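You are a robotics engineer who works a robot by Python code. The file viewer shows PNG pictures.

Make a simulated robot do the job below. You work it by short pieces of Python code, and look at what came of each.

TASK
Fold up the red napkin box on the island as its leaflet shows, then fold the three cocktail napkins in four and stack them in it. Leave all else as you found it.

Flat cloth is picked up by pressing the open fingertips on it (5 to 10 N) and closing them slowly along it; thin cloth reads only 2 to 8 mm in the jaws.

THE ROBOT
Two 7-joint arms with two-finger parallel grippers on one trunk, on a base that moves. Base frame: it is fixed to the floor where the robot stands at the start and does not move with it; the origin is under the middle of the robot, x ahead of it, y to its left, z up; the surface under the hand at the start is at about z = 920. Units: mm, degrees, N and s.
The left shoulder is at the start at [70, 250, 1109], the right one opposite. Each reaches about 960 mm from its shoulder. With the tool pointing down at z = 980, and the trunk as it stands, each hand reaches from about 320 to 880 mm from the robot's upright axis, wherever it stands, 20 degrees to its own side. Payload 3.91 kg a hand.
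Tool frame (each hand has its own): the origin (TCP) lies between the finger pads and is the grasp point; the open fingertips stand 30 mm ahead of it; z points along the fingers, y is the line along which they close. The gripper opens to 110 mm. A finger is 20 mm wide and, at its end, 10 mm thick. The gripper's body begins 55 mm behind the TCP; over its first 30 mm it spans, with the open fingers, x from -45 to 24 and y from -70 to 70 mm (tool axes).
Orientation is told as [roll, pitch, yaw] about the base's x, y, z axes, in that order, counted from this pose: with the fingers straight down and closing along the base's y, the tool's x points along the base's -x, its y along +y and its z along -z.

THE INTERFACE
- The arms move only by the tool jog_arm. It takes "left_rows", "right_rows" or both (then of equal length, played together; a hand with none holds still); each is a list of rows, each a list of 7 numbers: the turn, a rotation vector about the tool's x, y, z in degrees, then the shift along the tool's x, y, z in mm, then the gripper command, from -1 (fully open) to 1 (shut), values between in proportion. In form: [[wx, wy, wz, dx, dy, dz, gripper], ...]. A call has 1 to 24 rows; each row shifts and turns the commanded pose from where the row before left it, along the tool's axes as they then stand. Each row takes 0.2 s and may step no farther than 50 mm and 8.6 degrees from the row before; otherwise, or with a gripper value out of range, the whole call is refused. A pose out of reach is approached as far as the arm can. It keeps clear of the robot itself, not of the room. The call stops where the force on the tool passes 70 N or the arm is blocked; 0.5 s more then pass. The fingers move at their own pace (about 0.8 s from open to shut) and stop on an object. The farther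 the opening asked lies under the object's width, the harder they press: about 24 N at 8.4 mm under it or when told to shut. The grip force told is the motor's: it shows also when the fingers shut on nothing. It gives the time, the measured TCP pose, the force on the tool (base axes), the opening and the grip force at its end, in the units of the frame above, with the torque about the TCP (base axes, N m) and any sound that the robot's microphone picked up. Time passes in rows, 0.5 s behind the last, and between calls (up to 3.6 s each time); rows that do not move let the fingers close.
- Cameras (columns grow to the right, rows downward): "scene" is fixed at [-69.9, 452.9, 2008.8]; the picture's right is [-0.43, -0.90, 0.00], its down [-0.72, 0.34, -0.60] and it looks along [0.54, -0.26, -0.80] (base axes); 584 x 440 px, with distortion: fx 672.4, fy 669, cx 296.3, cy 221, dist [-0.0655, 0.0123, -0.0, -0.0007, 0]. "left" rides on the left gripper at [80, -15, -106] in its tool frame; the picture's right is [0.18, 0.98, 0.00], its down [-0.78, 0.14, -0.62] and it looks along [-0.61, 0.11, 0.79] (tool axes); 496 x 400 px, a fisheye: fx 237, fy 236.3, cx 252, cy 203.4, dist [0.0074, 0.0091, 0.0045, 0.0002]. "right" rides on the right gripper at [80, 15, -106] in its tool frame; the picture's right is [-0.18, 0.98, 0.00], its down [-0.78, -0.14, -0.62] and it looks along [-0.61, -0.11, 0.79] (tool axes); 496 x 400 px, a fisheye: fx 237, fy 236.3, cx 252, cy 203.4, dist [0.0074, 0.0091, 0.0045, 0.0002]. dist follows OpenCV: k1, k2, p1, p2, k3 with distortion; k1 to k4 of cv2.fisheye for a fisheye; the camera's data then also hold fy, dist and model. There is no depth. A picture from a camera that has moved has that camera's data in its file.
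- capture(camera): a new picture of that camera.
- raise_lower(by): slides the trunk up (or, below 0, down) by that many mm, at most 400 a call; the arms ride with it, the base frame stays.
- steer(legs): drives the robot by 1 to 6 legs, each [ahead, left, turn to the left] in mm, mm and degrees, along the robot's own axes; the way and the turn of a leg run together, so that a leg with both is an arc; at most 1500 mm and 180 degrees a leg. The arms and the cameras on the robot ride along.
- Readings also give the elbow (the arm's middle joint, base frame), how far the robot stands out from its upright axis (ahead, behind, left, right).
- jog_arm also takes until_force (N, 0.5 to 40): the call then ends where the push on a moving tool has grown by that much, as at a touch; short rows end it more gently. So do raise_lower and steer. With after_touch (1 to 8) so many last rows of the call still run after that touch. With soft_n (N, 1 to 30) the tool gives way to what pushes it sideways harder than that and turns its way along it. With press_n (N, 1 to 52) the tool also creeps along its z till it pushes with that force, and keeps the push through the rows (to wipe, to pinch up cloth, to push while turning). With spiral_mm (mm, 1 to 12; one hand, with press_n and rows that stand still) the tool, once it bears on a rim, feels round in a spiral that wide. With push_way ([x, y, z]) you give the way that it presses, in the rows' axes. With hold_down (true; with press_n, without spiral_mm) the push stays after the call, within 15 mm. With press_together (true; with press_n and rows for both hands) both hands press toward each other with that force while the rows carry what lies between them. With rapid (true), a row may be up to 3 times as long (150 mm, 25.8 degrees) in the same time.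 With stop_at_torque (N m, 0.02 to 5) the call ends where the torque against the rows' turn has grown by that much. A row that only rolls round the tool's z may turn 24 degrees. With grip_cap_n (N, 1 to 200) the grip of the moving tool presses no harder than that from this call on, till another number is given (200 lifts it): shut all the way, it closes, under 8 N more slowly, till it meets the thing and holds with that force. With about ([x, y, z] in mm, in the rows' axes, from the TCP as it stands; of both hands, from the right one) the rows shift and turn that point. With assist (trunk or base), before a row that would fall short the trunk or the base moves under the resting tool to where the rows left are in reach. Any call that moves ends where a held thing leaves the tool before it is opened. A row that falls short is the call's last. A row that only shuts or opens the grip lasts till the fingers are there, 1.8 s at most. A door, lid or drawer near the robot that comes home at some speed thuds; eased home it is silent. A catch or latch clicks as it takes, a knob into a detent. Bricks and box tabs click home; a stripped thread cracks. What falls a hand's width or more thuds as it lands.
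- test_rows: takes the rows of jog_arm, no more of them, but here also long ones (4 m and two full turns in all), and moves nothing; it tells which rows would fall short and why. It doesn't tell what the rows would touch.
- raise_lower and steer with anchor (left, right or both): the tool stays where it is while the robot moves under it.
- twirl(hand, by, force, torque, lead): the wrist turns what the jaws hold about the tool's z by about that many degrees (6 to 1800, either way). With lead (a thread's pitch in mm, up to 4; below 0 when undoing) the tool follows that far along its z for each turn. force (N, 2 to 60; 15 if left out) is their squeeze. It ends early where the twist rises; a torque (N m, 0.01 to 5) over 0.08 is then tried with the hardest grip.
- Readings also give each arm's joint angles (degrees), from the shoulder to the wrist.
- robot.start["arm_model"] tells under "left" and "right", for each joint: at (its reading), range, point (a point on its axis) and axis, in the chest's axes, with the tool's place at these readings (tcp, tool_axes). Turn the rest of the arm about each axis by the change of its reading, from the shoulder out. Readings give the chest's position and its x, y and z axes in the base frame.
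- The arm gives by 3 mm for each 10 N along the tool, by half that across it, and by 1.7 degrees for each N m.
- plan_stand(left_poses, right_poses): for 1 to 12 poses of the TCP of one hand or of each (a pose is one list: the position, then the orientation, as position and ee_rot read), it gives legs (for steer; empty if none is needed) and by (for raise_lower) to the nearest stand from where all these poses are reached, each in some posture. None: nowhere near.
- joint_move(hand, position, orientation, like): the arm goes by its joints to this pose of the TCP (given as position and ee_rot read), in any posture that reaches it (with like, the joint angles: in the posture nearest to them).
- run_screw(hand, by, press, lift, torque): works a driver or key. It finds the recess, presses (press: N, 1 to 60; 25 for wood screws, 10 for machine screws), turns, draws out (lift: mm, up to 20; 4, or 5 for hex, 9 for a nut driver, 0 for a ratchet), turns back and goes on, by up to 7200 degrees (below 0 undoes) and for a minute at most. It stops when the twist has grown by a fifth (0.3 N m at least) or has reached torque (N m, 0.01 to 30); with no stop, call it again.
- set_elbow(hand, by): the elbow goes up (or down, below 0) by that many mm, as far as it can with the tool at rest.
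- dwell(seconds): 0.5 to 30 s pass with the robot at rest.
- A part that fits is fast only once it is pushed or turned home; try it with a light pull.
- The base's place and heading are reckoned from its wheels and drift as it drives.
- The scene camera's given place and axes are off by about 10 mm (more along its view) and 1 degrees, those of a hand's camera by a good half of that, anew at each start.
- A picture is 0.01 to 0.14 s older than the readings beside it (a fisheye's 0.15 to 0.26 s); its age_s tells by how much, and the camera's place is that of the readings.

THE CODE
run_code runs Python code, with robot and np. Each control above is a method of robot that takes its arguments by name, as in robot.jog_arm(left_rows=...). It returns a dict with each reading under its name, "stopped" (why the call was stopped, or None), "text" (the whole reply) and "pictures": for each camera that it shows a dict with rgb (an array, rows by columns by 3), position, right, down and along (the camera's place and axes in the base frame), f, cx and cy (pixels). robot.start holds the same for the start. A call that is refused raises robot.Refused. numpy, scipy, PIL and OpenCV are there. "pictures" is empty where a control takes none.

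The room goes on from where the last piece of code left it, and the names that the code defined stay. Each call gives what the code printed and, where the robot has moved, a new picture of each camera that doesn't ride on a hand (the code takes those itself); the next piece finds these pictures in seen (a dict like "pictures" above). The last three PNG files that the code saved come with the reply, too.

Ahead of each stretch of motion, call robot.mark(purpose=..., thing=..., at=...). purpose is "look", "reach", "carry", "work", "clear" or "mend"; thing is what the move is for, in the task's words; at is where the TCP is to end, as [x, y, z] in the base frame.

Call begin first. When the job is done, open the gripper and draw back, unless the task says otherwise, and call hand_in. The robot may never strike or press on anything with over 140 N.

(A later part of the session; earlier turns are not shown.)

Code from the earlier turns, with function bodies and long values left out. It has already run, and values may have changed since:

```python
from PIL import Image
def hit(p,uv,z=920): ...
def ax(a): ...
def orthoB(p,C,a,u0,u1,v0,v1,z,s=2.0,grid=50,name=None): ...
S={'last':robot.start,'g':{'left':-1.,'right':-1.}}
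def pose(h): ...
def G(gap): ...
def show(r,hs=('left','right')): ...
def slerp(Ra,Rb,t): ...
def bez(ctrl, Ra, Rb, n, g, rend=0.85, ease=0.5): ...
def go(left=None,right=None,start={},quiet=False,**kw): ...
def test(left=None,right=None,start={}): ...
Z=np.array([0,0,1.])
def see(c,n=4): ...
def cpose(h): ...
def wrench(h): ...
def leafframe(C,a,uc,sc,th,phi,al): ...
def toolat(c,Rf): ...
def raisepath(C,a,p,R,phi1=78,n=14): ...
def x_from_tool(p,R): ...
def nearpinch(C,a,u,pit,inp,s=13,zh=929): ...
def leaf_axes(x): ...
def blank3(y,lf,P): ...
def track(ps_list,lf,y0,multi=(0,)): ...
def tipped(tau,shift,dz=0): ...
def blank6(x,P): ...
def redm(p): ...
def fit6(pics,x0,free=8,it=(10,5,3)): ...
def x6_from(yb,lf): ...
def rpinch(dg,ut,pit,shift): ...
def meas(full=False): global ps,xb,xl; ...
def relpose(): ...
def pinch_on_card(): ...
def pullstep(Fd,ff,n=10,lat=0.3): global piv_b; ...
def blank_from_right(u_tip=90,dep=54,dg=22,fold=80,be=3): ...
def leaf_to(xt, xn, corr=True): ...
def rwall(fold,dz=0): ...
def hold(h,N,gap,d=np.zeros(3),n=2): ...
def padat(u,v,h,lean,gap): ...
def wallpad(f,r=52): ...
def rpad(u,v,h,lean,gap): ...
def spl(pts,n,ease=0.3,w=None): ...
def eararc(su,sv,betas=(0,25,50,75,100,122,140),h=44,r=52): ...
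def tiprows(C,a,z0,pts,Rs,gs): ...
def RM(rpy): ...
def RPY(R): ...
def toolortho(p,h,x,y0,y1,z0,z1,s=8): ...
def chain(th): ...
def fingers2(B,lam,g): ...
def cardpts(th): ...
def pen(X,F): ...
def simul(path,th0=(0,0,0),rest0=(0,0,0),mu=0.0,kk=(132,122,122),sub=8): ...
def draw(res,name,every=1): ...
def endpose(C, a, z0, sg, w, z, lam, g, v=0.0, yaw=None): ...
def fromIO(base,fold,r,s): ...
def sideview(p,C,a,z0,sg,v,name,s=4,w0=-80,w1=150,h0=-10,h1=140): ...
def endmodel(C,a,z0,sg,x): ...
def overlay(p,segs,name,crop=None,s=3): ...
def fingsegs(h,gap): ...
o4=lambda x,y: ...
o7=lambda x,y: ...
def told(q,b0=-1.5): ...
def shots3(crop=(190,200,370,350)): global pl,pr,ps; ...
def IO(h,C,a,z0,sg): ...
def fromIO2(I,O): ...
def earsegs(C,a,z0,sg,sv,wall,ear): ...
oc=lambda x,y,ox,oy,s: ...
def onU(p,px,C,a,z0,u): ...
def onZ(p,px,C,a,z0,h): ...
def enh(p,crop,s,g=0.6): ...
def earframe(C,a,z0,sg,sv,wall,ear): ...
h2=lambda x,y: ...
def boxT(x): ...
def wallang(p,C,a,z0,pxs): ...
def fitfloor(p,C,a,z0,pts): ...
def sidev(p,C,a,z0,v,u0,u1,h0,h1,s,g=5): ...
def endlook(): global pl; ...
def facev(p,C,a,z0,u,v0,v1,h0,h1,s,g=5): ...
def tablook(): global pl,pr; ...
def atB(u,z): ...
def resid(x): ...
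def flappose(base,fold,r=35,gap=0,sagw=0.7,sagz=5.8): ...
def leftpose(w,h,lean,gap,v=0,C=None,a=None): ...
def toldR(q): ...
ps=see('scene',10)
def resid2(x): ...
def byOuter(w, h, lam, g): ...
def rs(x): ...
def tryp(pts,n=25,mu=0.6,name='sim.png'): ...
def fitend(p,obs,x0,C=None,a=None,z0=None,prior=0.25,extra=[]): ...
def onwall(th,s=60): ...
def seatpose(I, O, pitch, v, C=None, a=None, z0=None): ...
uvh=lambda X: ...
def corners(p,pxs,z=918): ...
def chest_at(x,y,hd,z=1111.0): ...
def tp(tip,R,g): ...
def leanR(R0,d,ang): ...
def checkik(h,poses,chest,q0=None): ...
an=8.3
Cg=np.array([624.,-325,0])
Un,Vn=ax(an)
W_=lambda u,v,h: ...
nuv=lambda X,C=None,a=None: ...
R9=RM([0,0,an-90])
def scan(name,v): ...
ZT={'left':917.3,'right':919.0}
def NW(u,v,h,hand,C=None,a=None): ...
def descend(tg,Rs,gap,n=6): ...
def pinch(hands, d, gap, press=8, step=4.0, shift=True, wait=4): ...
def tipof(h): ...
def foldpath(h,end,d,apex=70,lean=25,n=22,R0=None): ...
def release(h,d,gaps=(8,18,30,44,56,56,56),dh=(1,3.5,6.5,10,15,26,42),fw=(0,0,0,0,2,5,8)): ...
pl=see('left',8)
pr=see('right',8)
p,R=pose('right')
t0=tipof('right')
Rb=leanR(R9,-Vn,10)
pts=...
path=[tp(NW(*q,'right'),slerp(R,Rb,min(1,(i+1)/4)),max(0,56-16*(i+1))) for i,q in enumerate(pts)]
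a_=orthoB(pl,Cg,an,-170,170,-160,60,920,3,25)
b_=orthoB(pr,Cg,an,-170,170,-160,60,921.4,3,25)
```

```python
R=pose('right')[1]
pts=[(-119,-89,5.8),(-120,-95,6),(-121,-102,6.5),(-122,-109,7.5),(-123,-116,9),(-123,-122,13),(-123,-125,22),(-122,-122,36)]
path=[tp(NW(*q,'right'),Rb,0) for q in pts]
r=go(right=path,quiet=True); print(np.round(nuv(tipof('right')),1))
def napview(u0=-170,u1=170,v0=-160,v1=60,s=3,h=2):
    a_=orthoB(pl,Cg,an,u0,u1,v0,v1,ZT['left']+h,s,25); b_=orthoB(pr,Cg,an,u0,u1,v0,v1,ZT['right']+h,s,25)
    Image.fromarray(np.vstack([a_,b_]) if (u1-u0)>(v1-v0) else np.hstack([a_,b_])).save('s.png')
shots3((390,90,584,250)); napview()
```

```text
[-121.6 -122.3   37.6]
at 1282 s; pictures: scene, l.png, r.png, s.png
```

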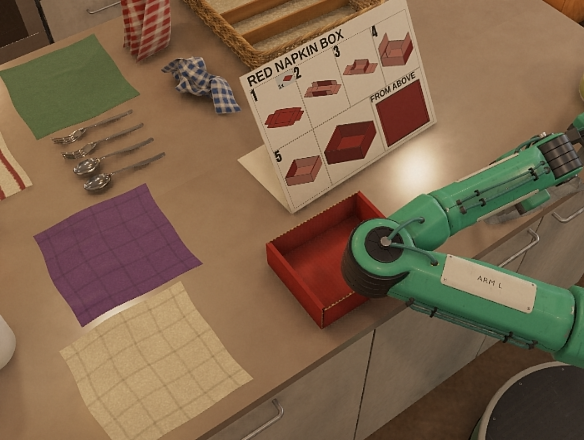

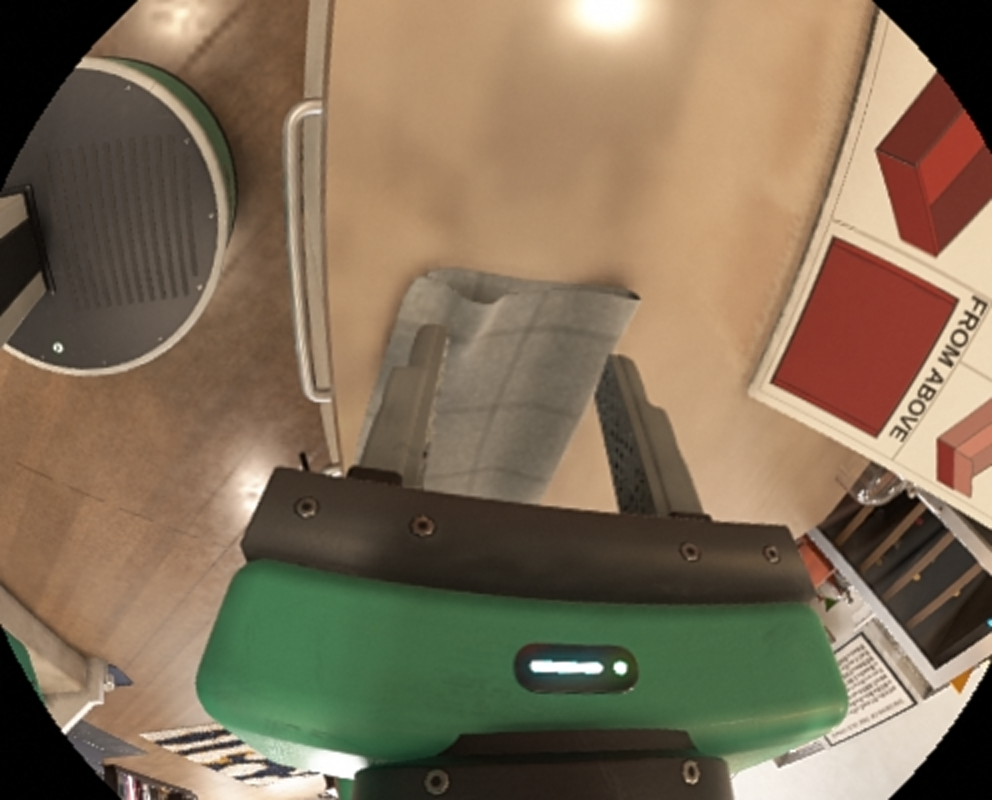

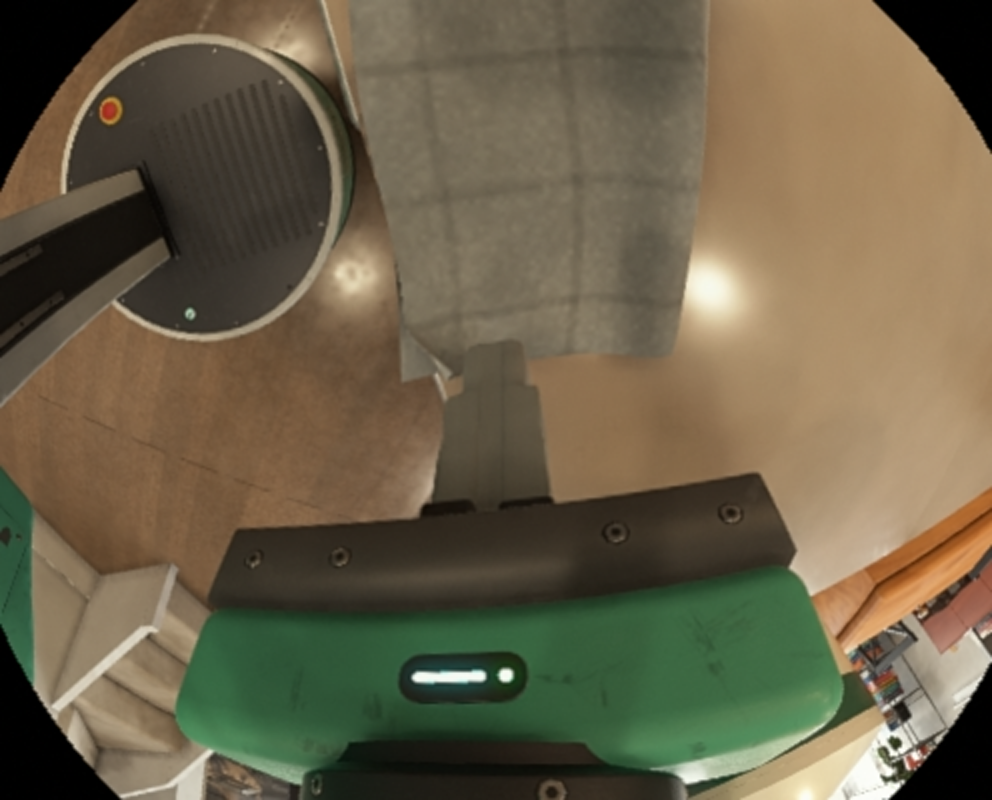

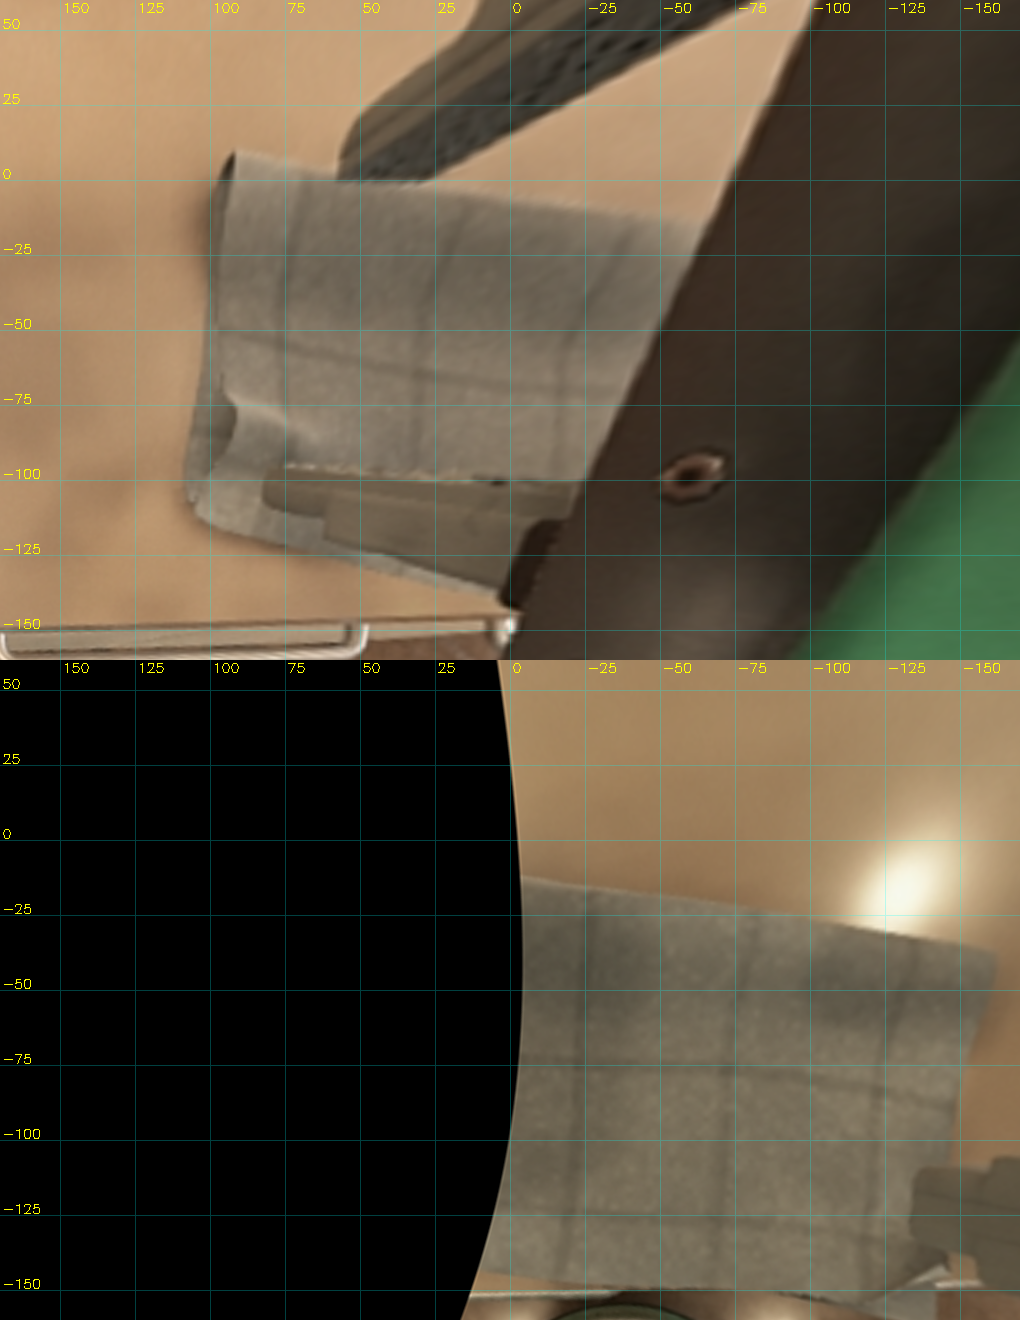

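```python
an2=an-8; U2,V2=ax(an2)
def pairR(a,l=7): return leanR(RM([0,0,a]),-ax(a)[1],l), leanR(RM([0,0,a-180]),ax(a)[1],l)
RN,RF=pairR(an2,7)
pL,RL=pose('left'); pR,RR=pose('right')
eL=tp(NW(76,-98,35,'left'),RN,36)[0]; eR=tp(NW(69,-18,35,'right'),RF,36)[0]
pathL=bez([pL,pL+[0,0,8],eL+[0,0,12],eL],RL,RN,18,G(36),rend=0.7)
pathR=bez([pR,NW(-125,0,100,'right'),NW(20,40,100,'right'),eR],RR,RF,18,G(36),rend=0.75)
test(left=pathL,right=pathR)
# simple box-to-box clearance of the two grippers
def hullpts(p,R,hand):
    sy=-15 if hand=='left' else 15; P=[]
    for x0,x1,y0,y1,z0_,z1 in [(-24,24,-70,70,-105,-55),(-45,-24,-20,20,-95,-55),(60,103,sy-22,sy+22,-135,-92),(-42,42,-42,42,-160,-105),(-50,50,-50,50,-240,-160),(-10,10,-32,32,-55,30)]:
        g=np.array(np.meshgrid(np.linspace(x0,x1,5),np.linspace(y0,y1,9),np.linspace(z0_,z1,5))).reshape(3,-1).T; P.append(g)
    return np.vstack(P)@R.T+p
from scipy.spatial import cKDTree
def clear(pathL,pathR): return [int(cKDTree(hullpts(a[0],a[1],'left')).query(hullpts(b[0],b[1],'right'))[0].min()) for a,b in zip(pathL,pathR)]
print(clear(pathL,pathR))
```

```text
every row is in reach
[65, 67, 73, 77, 75, 70, 64, 58, 51, 44, 47, 52, 44, 39, 33, 26, 18, 11]
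at 1282 s; pictures: scene
```

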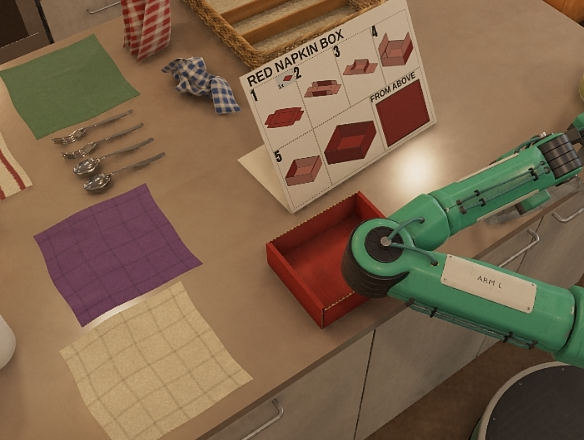

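```python
robot.mark(purpose='reach',thing='gray cocktail napkin, short edge',at=[float(v) for v in eL])
r=go(left=pathL,right=pathR)
shots3((390,90,584,250)); napview(-170,170,-170,50)
```

```text
t 1285.6 stopped: None
  left p [513.1, -262.7, 982.3] rpy [-0.1, -7.2, 0.3] F [0.3, -0.3, -0.6] M [0.05, 0.04, 0.02] gap 35.7 gf 0.0 
     q [94.9, 40.0, -84.8, 127.6, 90.8, -93.1, 80.6] elb [406.0, 96.2, 1142.0]
  right p [598.9, -259.2, 983.4] rpy [0.1, -6.7, -179.4] F [0.5, 0.0, 0.1] M [0.01, 0.06, -0.02] gap 36.0 gf 0.1 
     q [114.6, -0.6, -112.0, 82.7, -54.9, 74.3, 79.0] elb [546.1, -610.9, 1272.9]
   left joints allow a turn about the tool's z of: [160.0, -90.0] | right joints allow a turn about the tool's z of: [110.0, -170.0] | stops so far: 4, the hardest at 116 N
at 1286 s; pictures: scene, l.png, r.png, s.png
```

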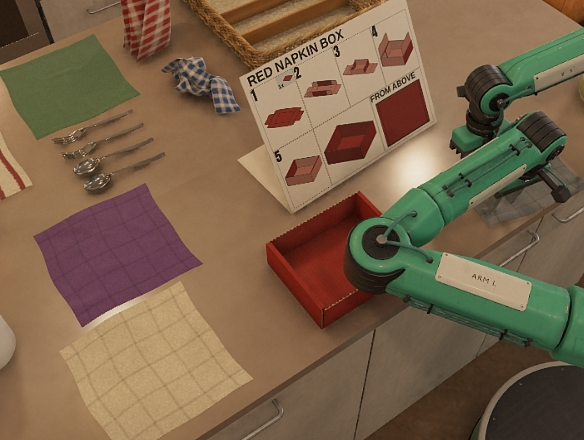

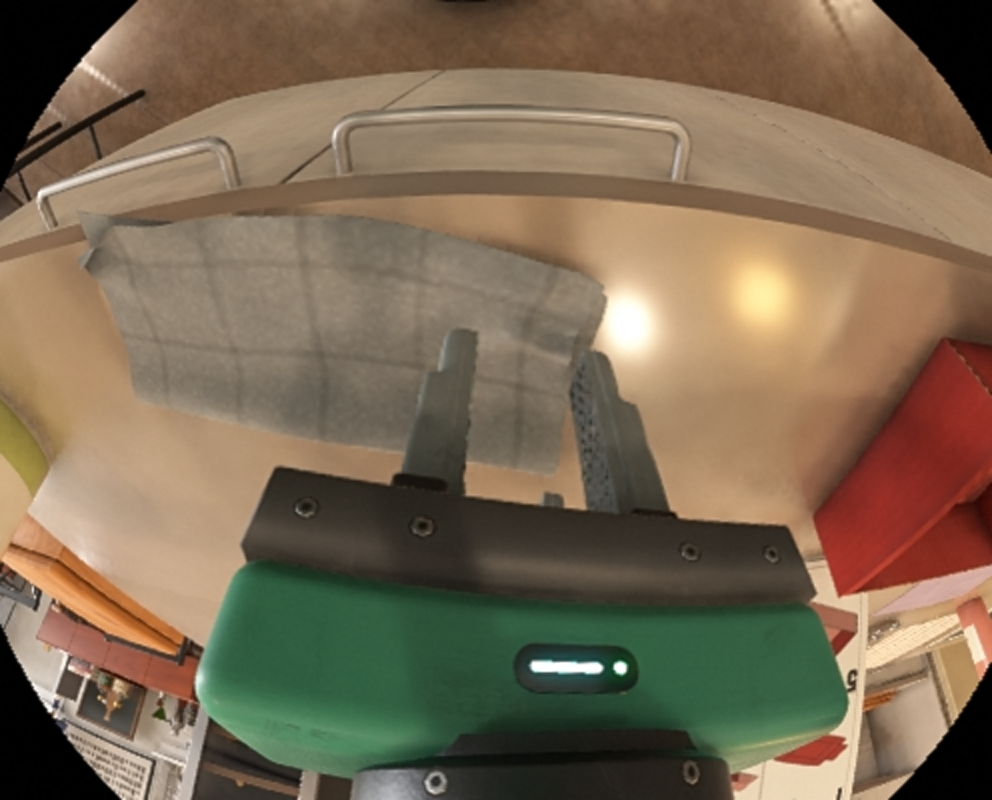

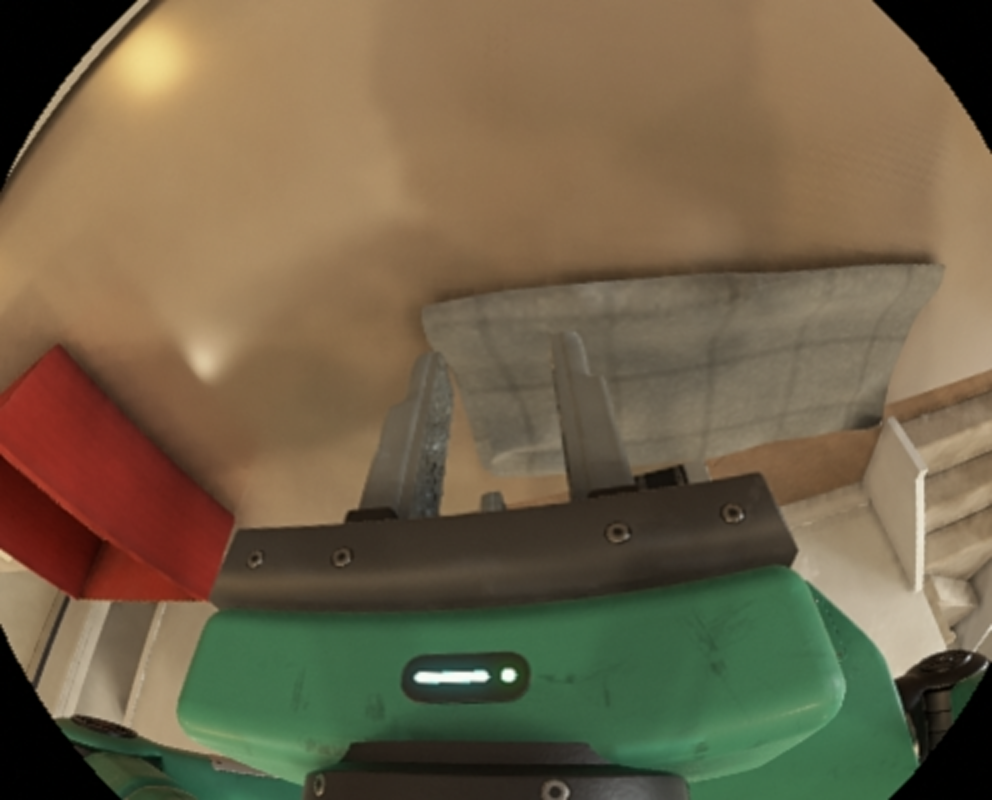

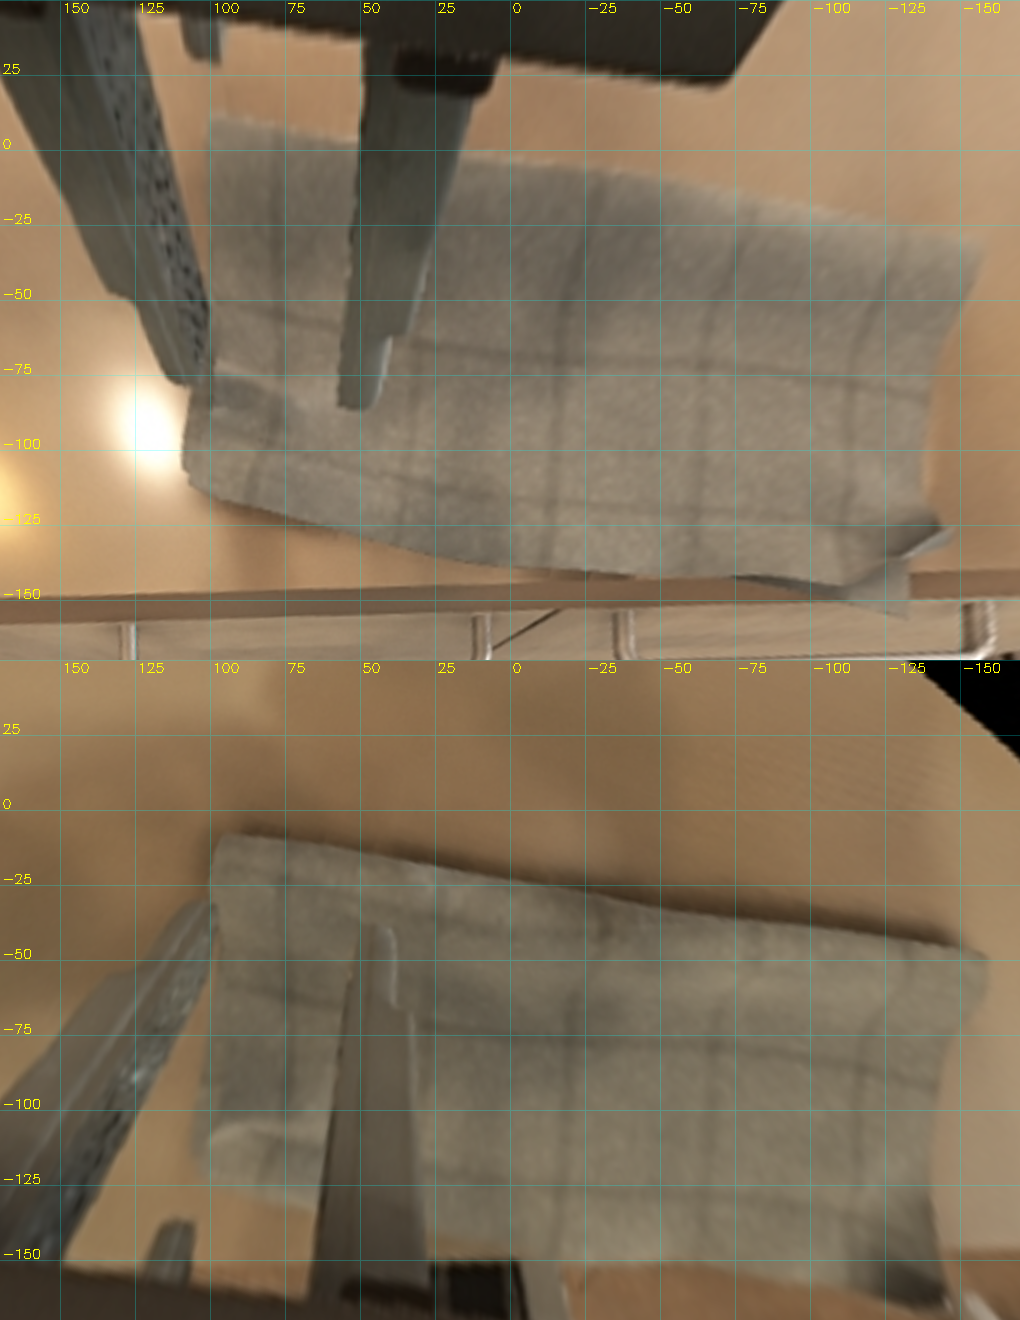

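```python
tg={'left':NW(79,-100,6,'left'),'right':NW(70,-21,6,'right')}
r=descend(tg,{'left':RN,'right':RF},36); show(r)
r=pinch(['left','right'],-U2,36,press=10)
shots3((390,90,584,250))
Image.fromarray(np.hstack([enh(pl,(190,115,330,235),5,0.7),enh(pr,(180,115,320,235),5,0.7)])).save('s.png')
```

```text
t 1287.1 stopped: None
  left p [509.4, -262.0, 952.6] rpy [-0.1, -7.2, 0.3] F [-0.2, -0.1, -0.9] M [0.01, -0.04, 0.01] gap 35.7 gf 0.1 
     q [93.5, 40.4, -88.0, 128.8, 87.4, -90.5, 81.3] elb [403.9, 99.1, 1131.2]
  right p [597.5, -257.6, 954.3] rpy [0.1, -7.1, -179.8] F [0.7, -0.1, 0.5] M [0.02, 0.1, -0.01] gap 36.0 gf 0.1 
     q [112.6, -1.1, -113.4, 83.0, -56.0, 72.2, 79.7] elb [551.0, -606.9, 1257.0]
   left joints allow a turn about the tool's z of: [160.0, -90.0] | right joints allow a turn about the tool's z of: [110.0, -170.0] | stops so far: 4, the hardest at 116 N
t 1295.2 stopped: None
  left p [510.5, -277.9, 950.5] rpy [-0.1, -7.2, 0.4] F [-1.1, 0.9, 11.7] M [0.02, 0.09, 0.02] gap 2.4 gf 8.2 
     q [92.9, 37.7, -87.9, 127.7, 86.9, -90.7, 83.0] elb [417.0, 85.1, 1127.9]
  right p [595.7, -274.2, 950.8] rpy [-0.2, -6.8, -179.8] F [1.3, 1.2, 9.8] M [0.07, 0.01, -0.02] gap 1.9 gf 23.5 
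     q [112.8, 1.2, -114.0, 86.1, -57.0, 70.9, 80.2] elb [553.0, -621.9, 1259.1]
   left joints allow a turn about the tool's z of: [160.0, -90.0] | right joints allow a turn about the tool's z of: [120.0, -170.0] | stops so far: 4, the hardest at 116 N
at 1295 s; pictures: scene, l.png, r.png, s.png
```

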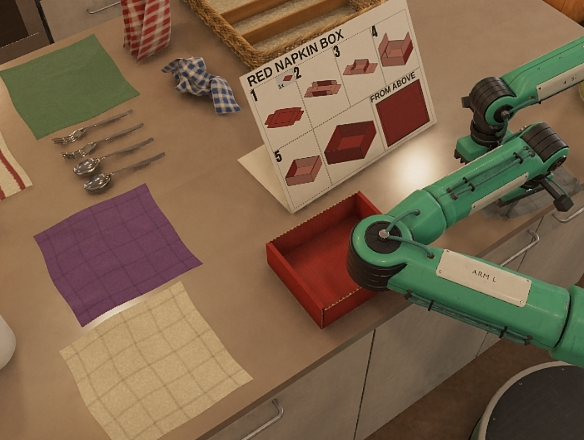

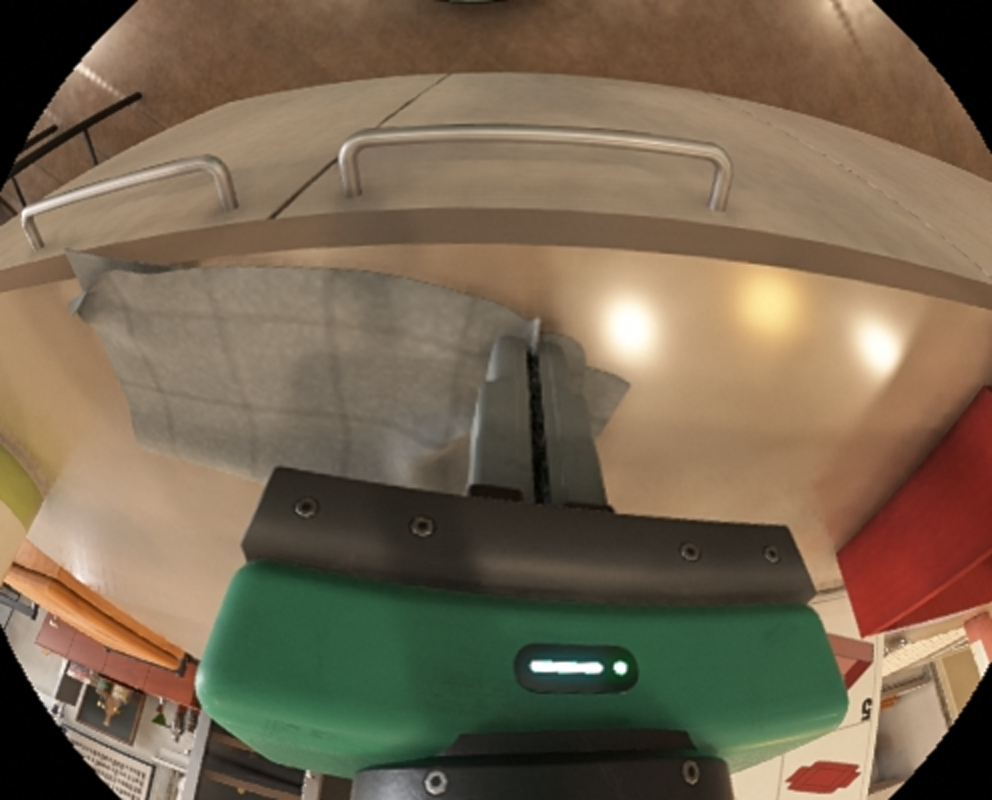

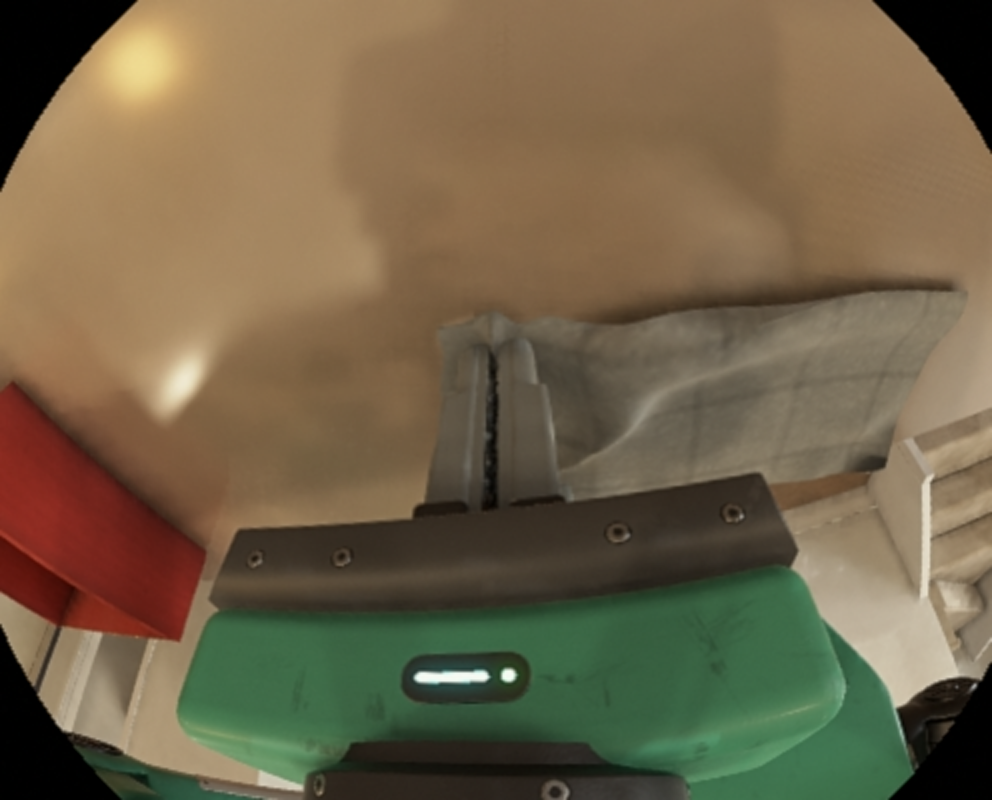

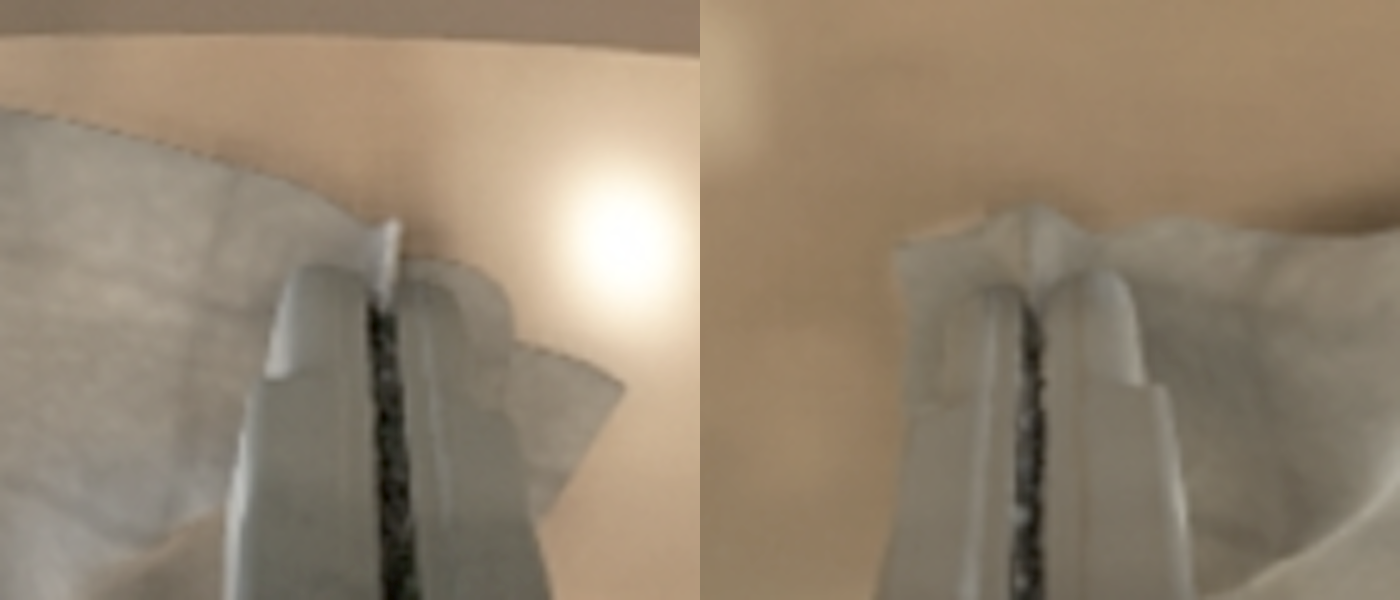

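```python
napview(-60,130,-150,20,5,2)
print(np.round(nuv(tipof('left')),1),np.round(nuv(tipof('right')),1))
for q in [(625,385),(517,340),(540,515),(400,258),(505,290)]: print(q,np.round(nuv(hit(pl,oc(*q,190,115,5),919)),1))
a_=orthoB(pl,Cg,an,-60,130,-150,20,919,4,25); b_=orthoB(pr,Cg,an,-60,130,-150,20,921,4,25); Image.fromarray(np.hstack([a_,b_])).save('s.png')
Image.fromarray(enh(ps,(450,140,584,240),8,0.7)).save('o.png')
```

```text
[  62.4 -101.8    2.7] [ 55.  -24.2   3. ]
(625, 385) [102.6 -93.    1. ]
(517, 340) [  84.9 -100.4    1. ]
(540, 515) [ 94.7 -63.1   1. ]
(400, 258) [  66.8 -113.6    1. ]
(505, 290) [  81.9 -109.2    1. ]
at 1295 s; pictures: s.png, o.png
```

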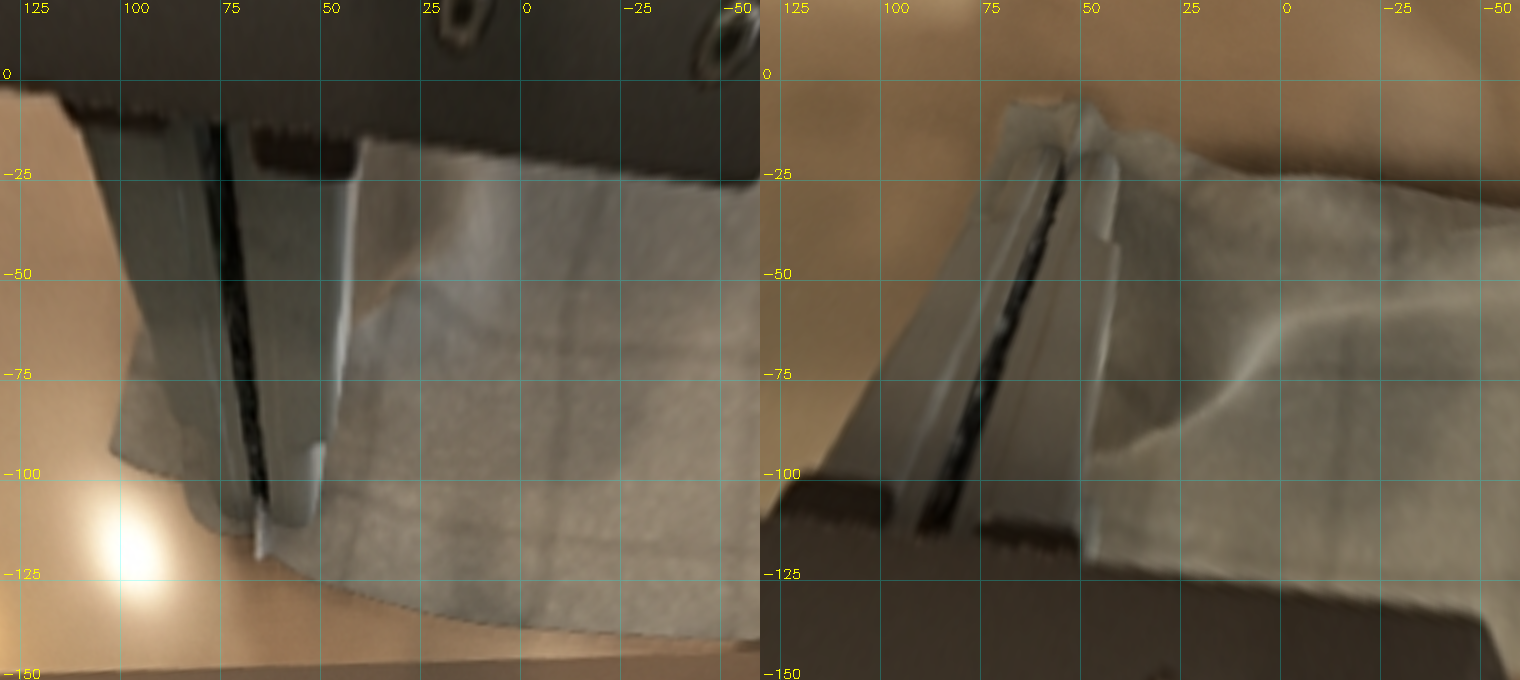

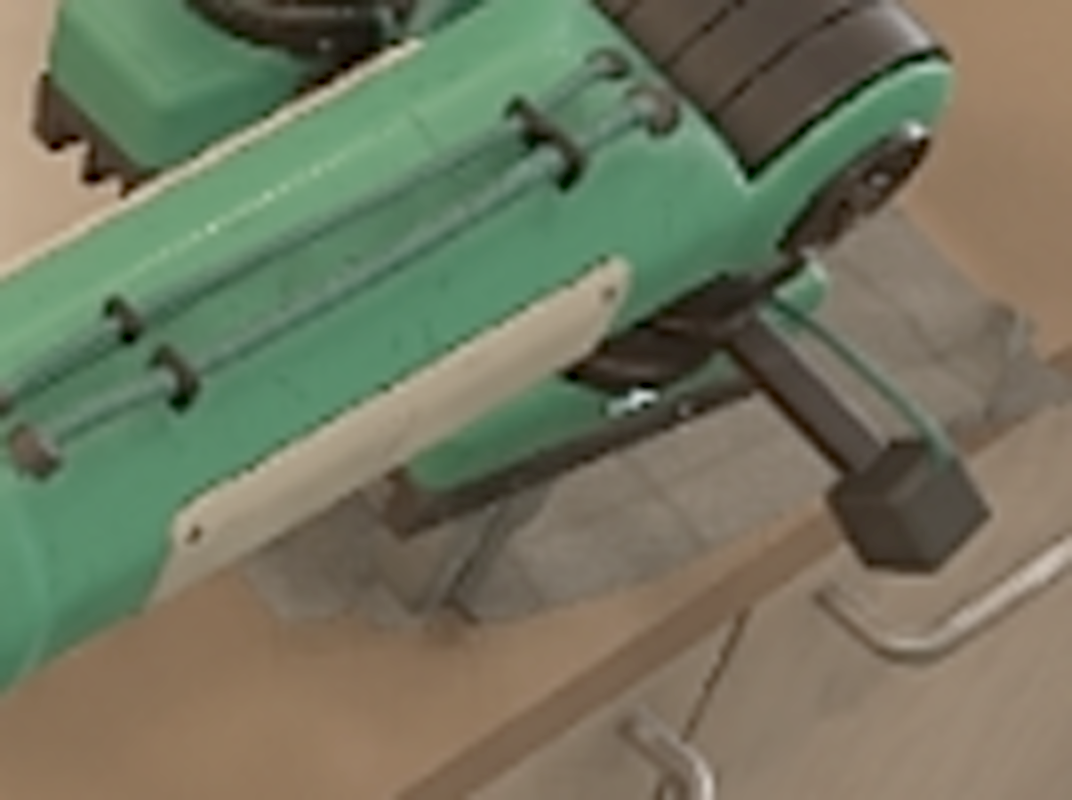

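```python
robot.mark(purpose='mend',thing='gray cocktail napkin, both layers at the open corner',at=[float(v) for v in NW(70,-84,33,'left')])
p,R=pose('left'); rows=[]; g0=2.4
for g in (2.4,9,15,21,27):
    s=R.T@(U2*(g-g0)/2); g0=g; rows.append([0,0,0,*[float(x) for x in s],G(g) if g>3 else 1.0])
r=robot.jog_arm(left_rows=rows,press_n=4,grip_cap_n=200); S['last']=r; show(r,('left',))
RN0=leanR(RM([0,0,an2]),-V2,2); RF2=leanR(RM([0,0,an2-180]),V2,24)
tL=tipof('left'); tR=tipof('right'); eL=NW(70,-84,8,'left')
pathR=[tp(tR+Z*z,slerp(RF,RF2,t),0) for z,t in zip((1,3,4.5,5,5,5,5,5),(0.1,0.3,0.6,0.85,1,1,1,1))]
pathL=[tp(tL+(eL-tL)*t+Z*z,slerp(RN,RN0,t),g) for z,t,g in zip((3,10,16,17,14,8,2,0),(0,0,0.15,0.45,0.75,0.95,1,1),(27,27,32,36,36,36,36,36))]
print(clear(pathL,pathR)); st={'left':cpose('left'),'right':cpose('right')}; test(left=pathL,right=pathR,start=st)
shots3((390,90,584,250))
a_=orthoB(pl,Cg,an,-60,130,-150,20,919,4,25); b_=orthoB(pr,Cg,an,-60,130,-150,20,921,4,25); Image.fromarray(np.hstack([a_,b_])).save('s.png')
```

```text
t 1296.6 stopped: None
  left p [509.7, -266.6, 950.4] rpy [-0.2, -7.1, 0.5] F [0.5, -1.4, 3.8] M [0.01, 0.0, 0.02] gap 27.2 gf 0.1 
     q [92.8, 39.7, -87.8, 128.4, 87.0, -90.7, 81.8] elb [407.8, 95.1, 1127.2]
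   left joints allow a turn about the tool's z of: [170.0, -90.0] | stops so far: 4, the hardest at 116 N
[13, 18, 23, 23, 19, 14, 13, 13]
every row is in reach
at 1297 s; pictures: scene, l.png, r.png, s.png
```

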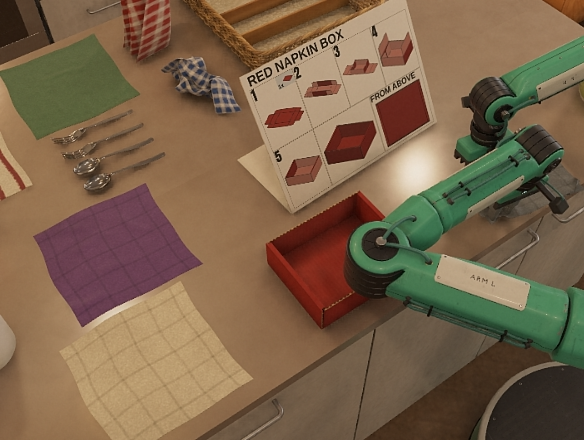

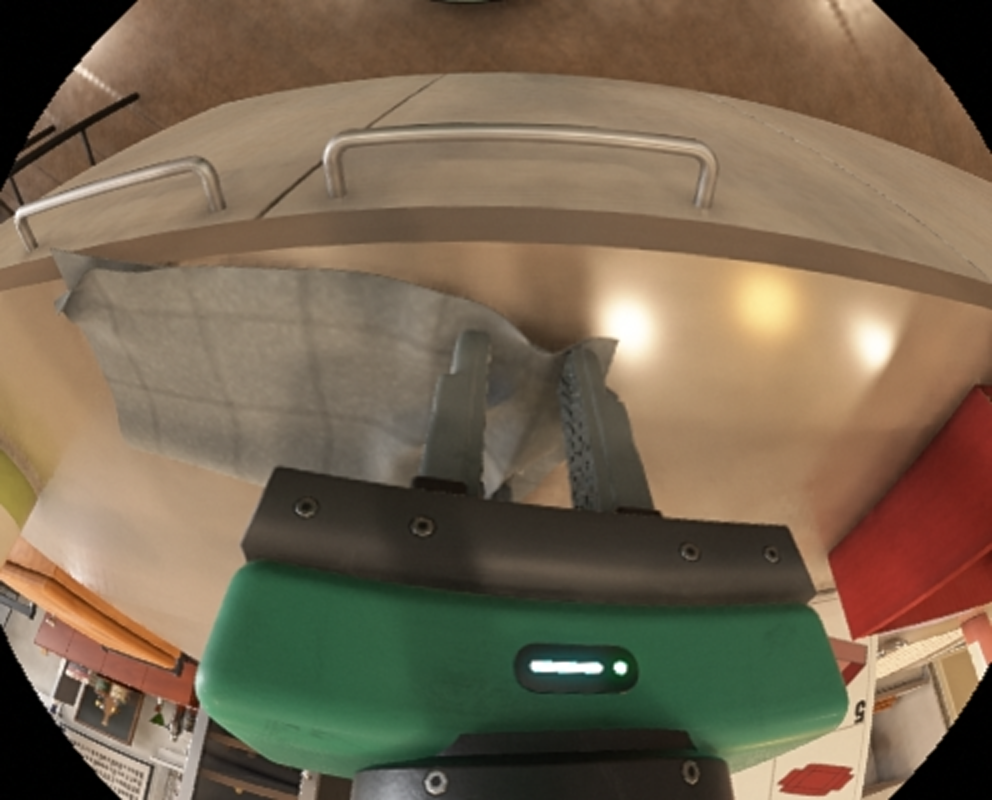

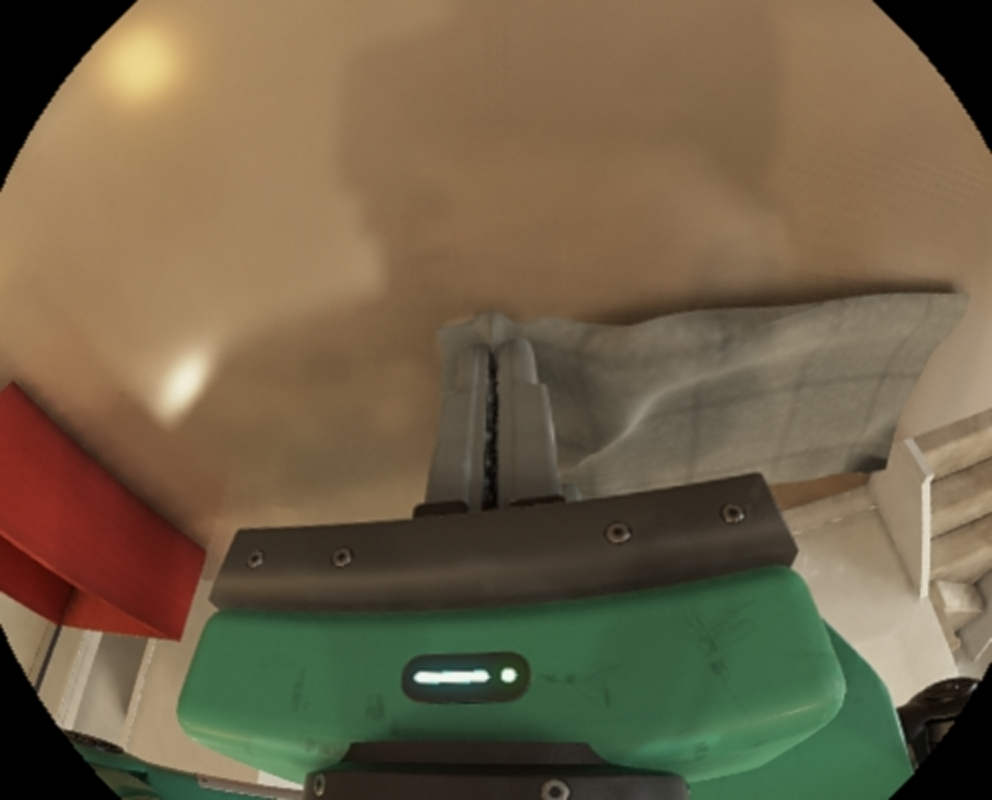

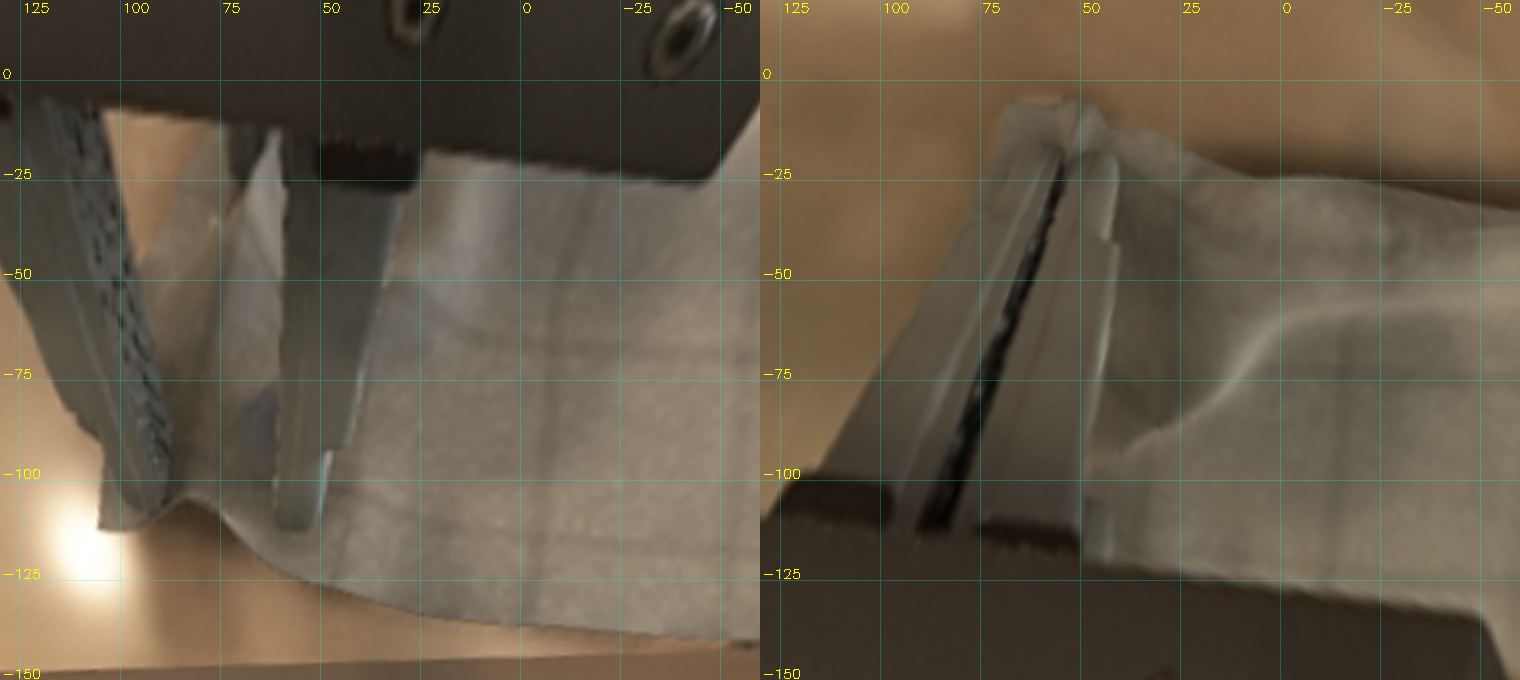

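```python
r=go(left=pathL,right=pathR,start=st)
pl_before=see('left',4)
r=pinch(['left'],-U2,36,press=10)
shots3((390,90,584,250))
Image.fromarray(np.hstack([enh(pl_before,(190,115,330,255),5,0.7),enh(pl,(190,115,330,255),5,0.7)])).save('s.png')
```

```text
t 1298.5 stopped: None
  left p [530.3, -267.9, 955.3] rpy [0.4, -1.9, 0.4] F [0.2, -0.4, -0.8] M [0.04, 0.02, 0.01] gap 36.5 gf 0.0 
     q [92.7, 37.7, -87.0, 122.0, 92.1, -92.8, 77.5] elb [418.1, 84.9, 1128.0]
  right p [605.4, -274.0, 954.4] rpy [0.3, -24.2, -179.9] F [0.3, -0.2, 0.0] M [0.04, 0.04, -0.03] gap 1.9 gf 23.9 
     q [105.6, 1.0, -110.0, 74.1, -45.8, 83.5, 70.8] elb [568.0, -618.8, 1212.1]
   left joints allow a turn about the tool's z of: [240.0, -90.0] | right joints allow a turn about the tool's z of: [120.0, -170.0] | stops so far: 4, the hardest at 116 N
t 1306.5 stopped: None
  left p [530.8, -284.3, 950.1] rpy [0.3, -2.1, 0.3] F [2.0, 1.7, 10.9] M [0.1, 0.06, -0.01] gap 4.6 gf 5.5 
     q [92.0, 35.2, -87.1, 121.3, 91.2, -92.6, 79.1] elb [429.2, 72.0, 1123.9]
  right p [605.2, -274.1, 954.5] rpy [0.3, -24.2, -179.9] F [0.2, -0.2, 0.1] M [0.05, 0.04, -0.03] gap 1.9 gf 24.4 
     q [105.6, 1.0, -110.0, 74.1, -45.8, 83.5, 70.8] elb [568.0, -618.8, 1212.1]
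   left joints allow a turn about the tool's z of: [250.0, -90.0] | stops so far: 4, the hardest at 116 N
at 1307 s; pictures: scene, l.png, r.png, s.png
```

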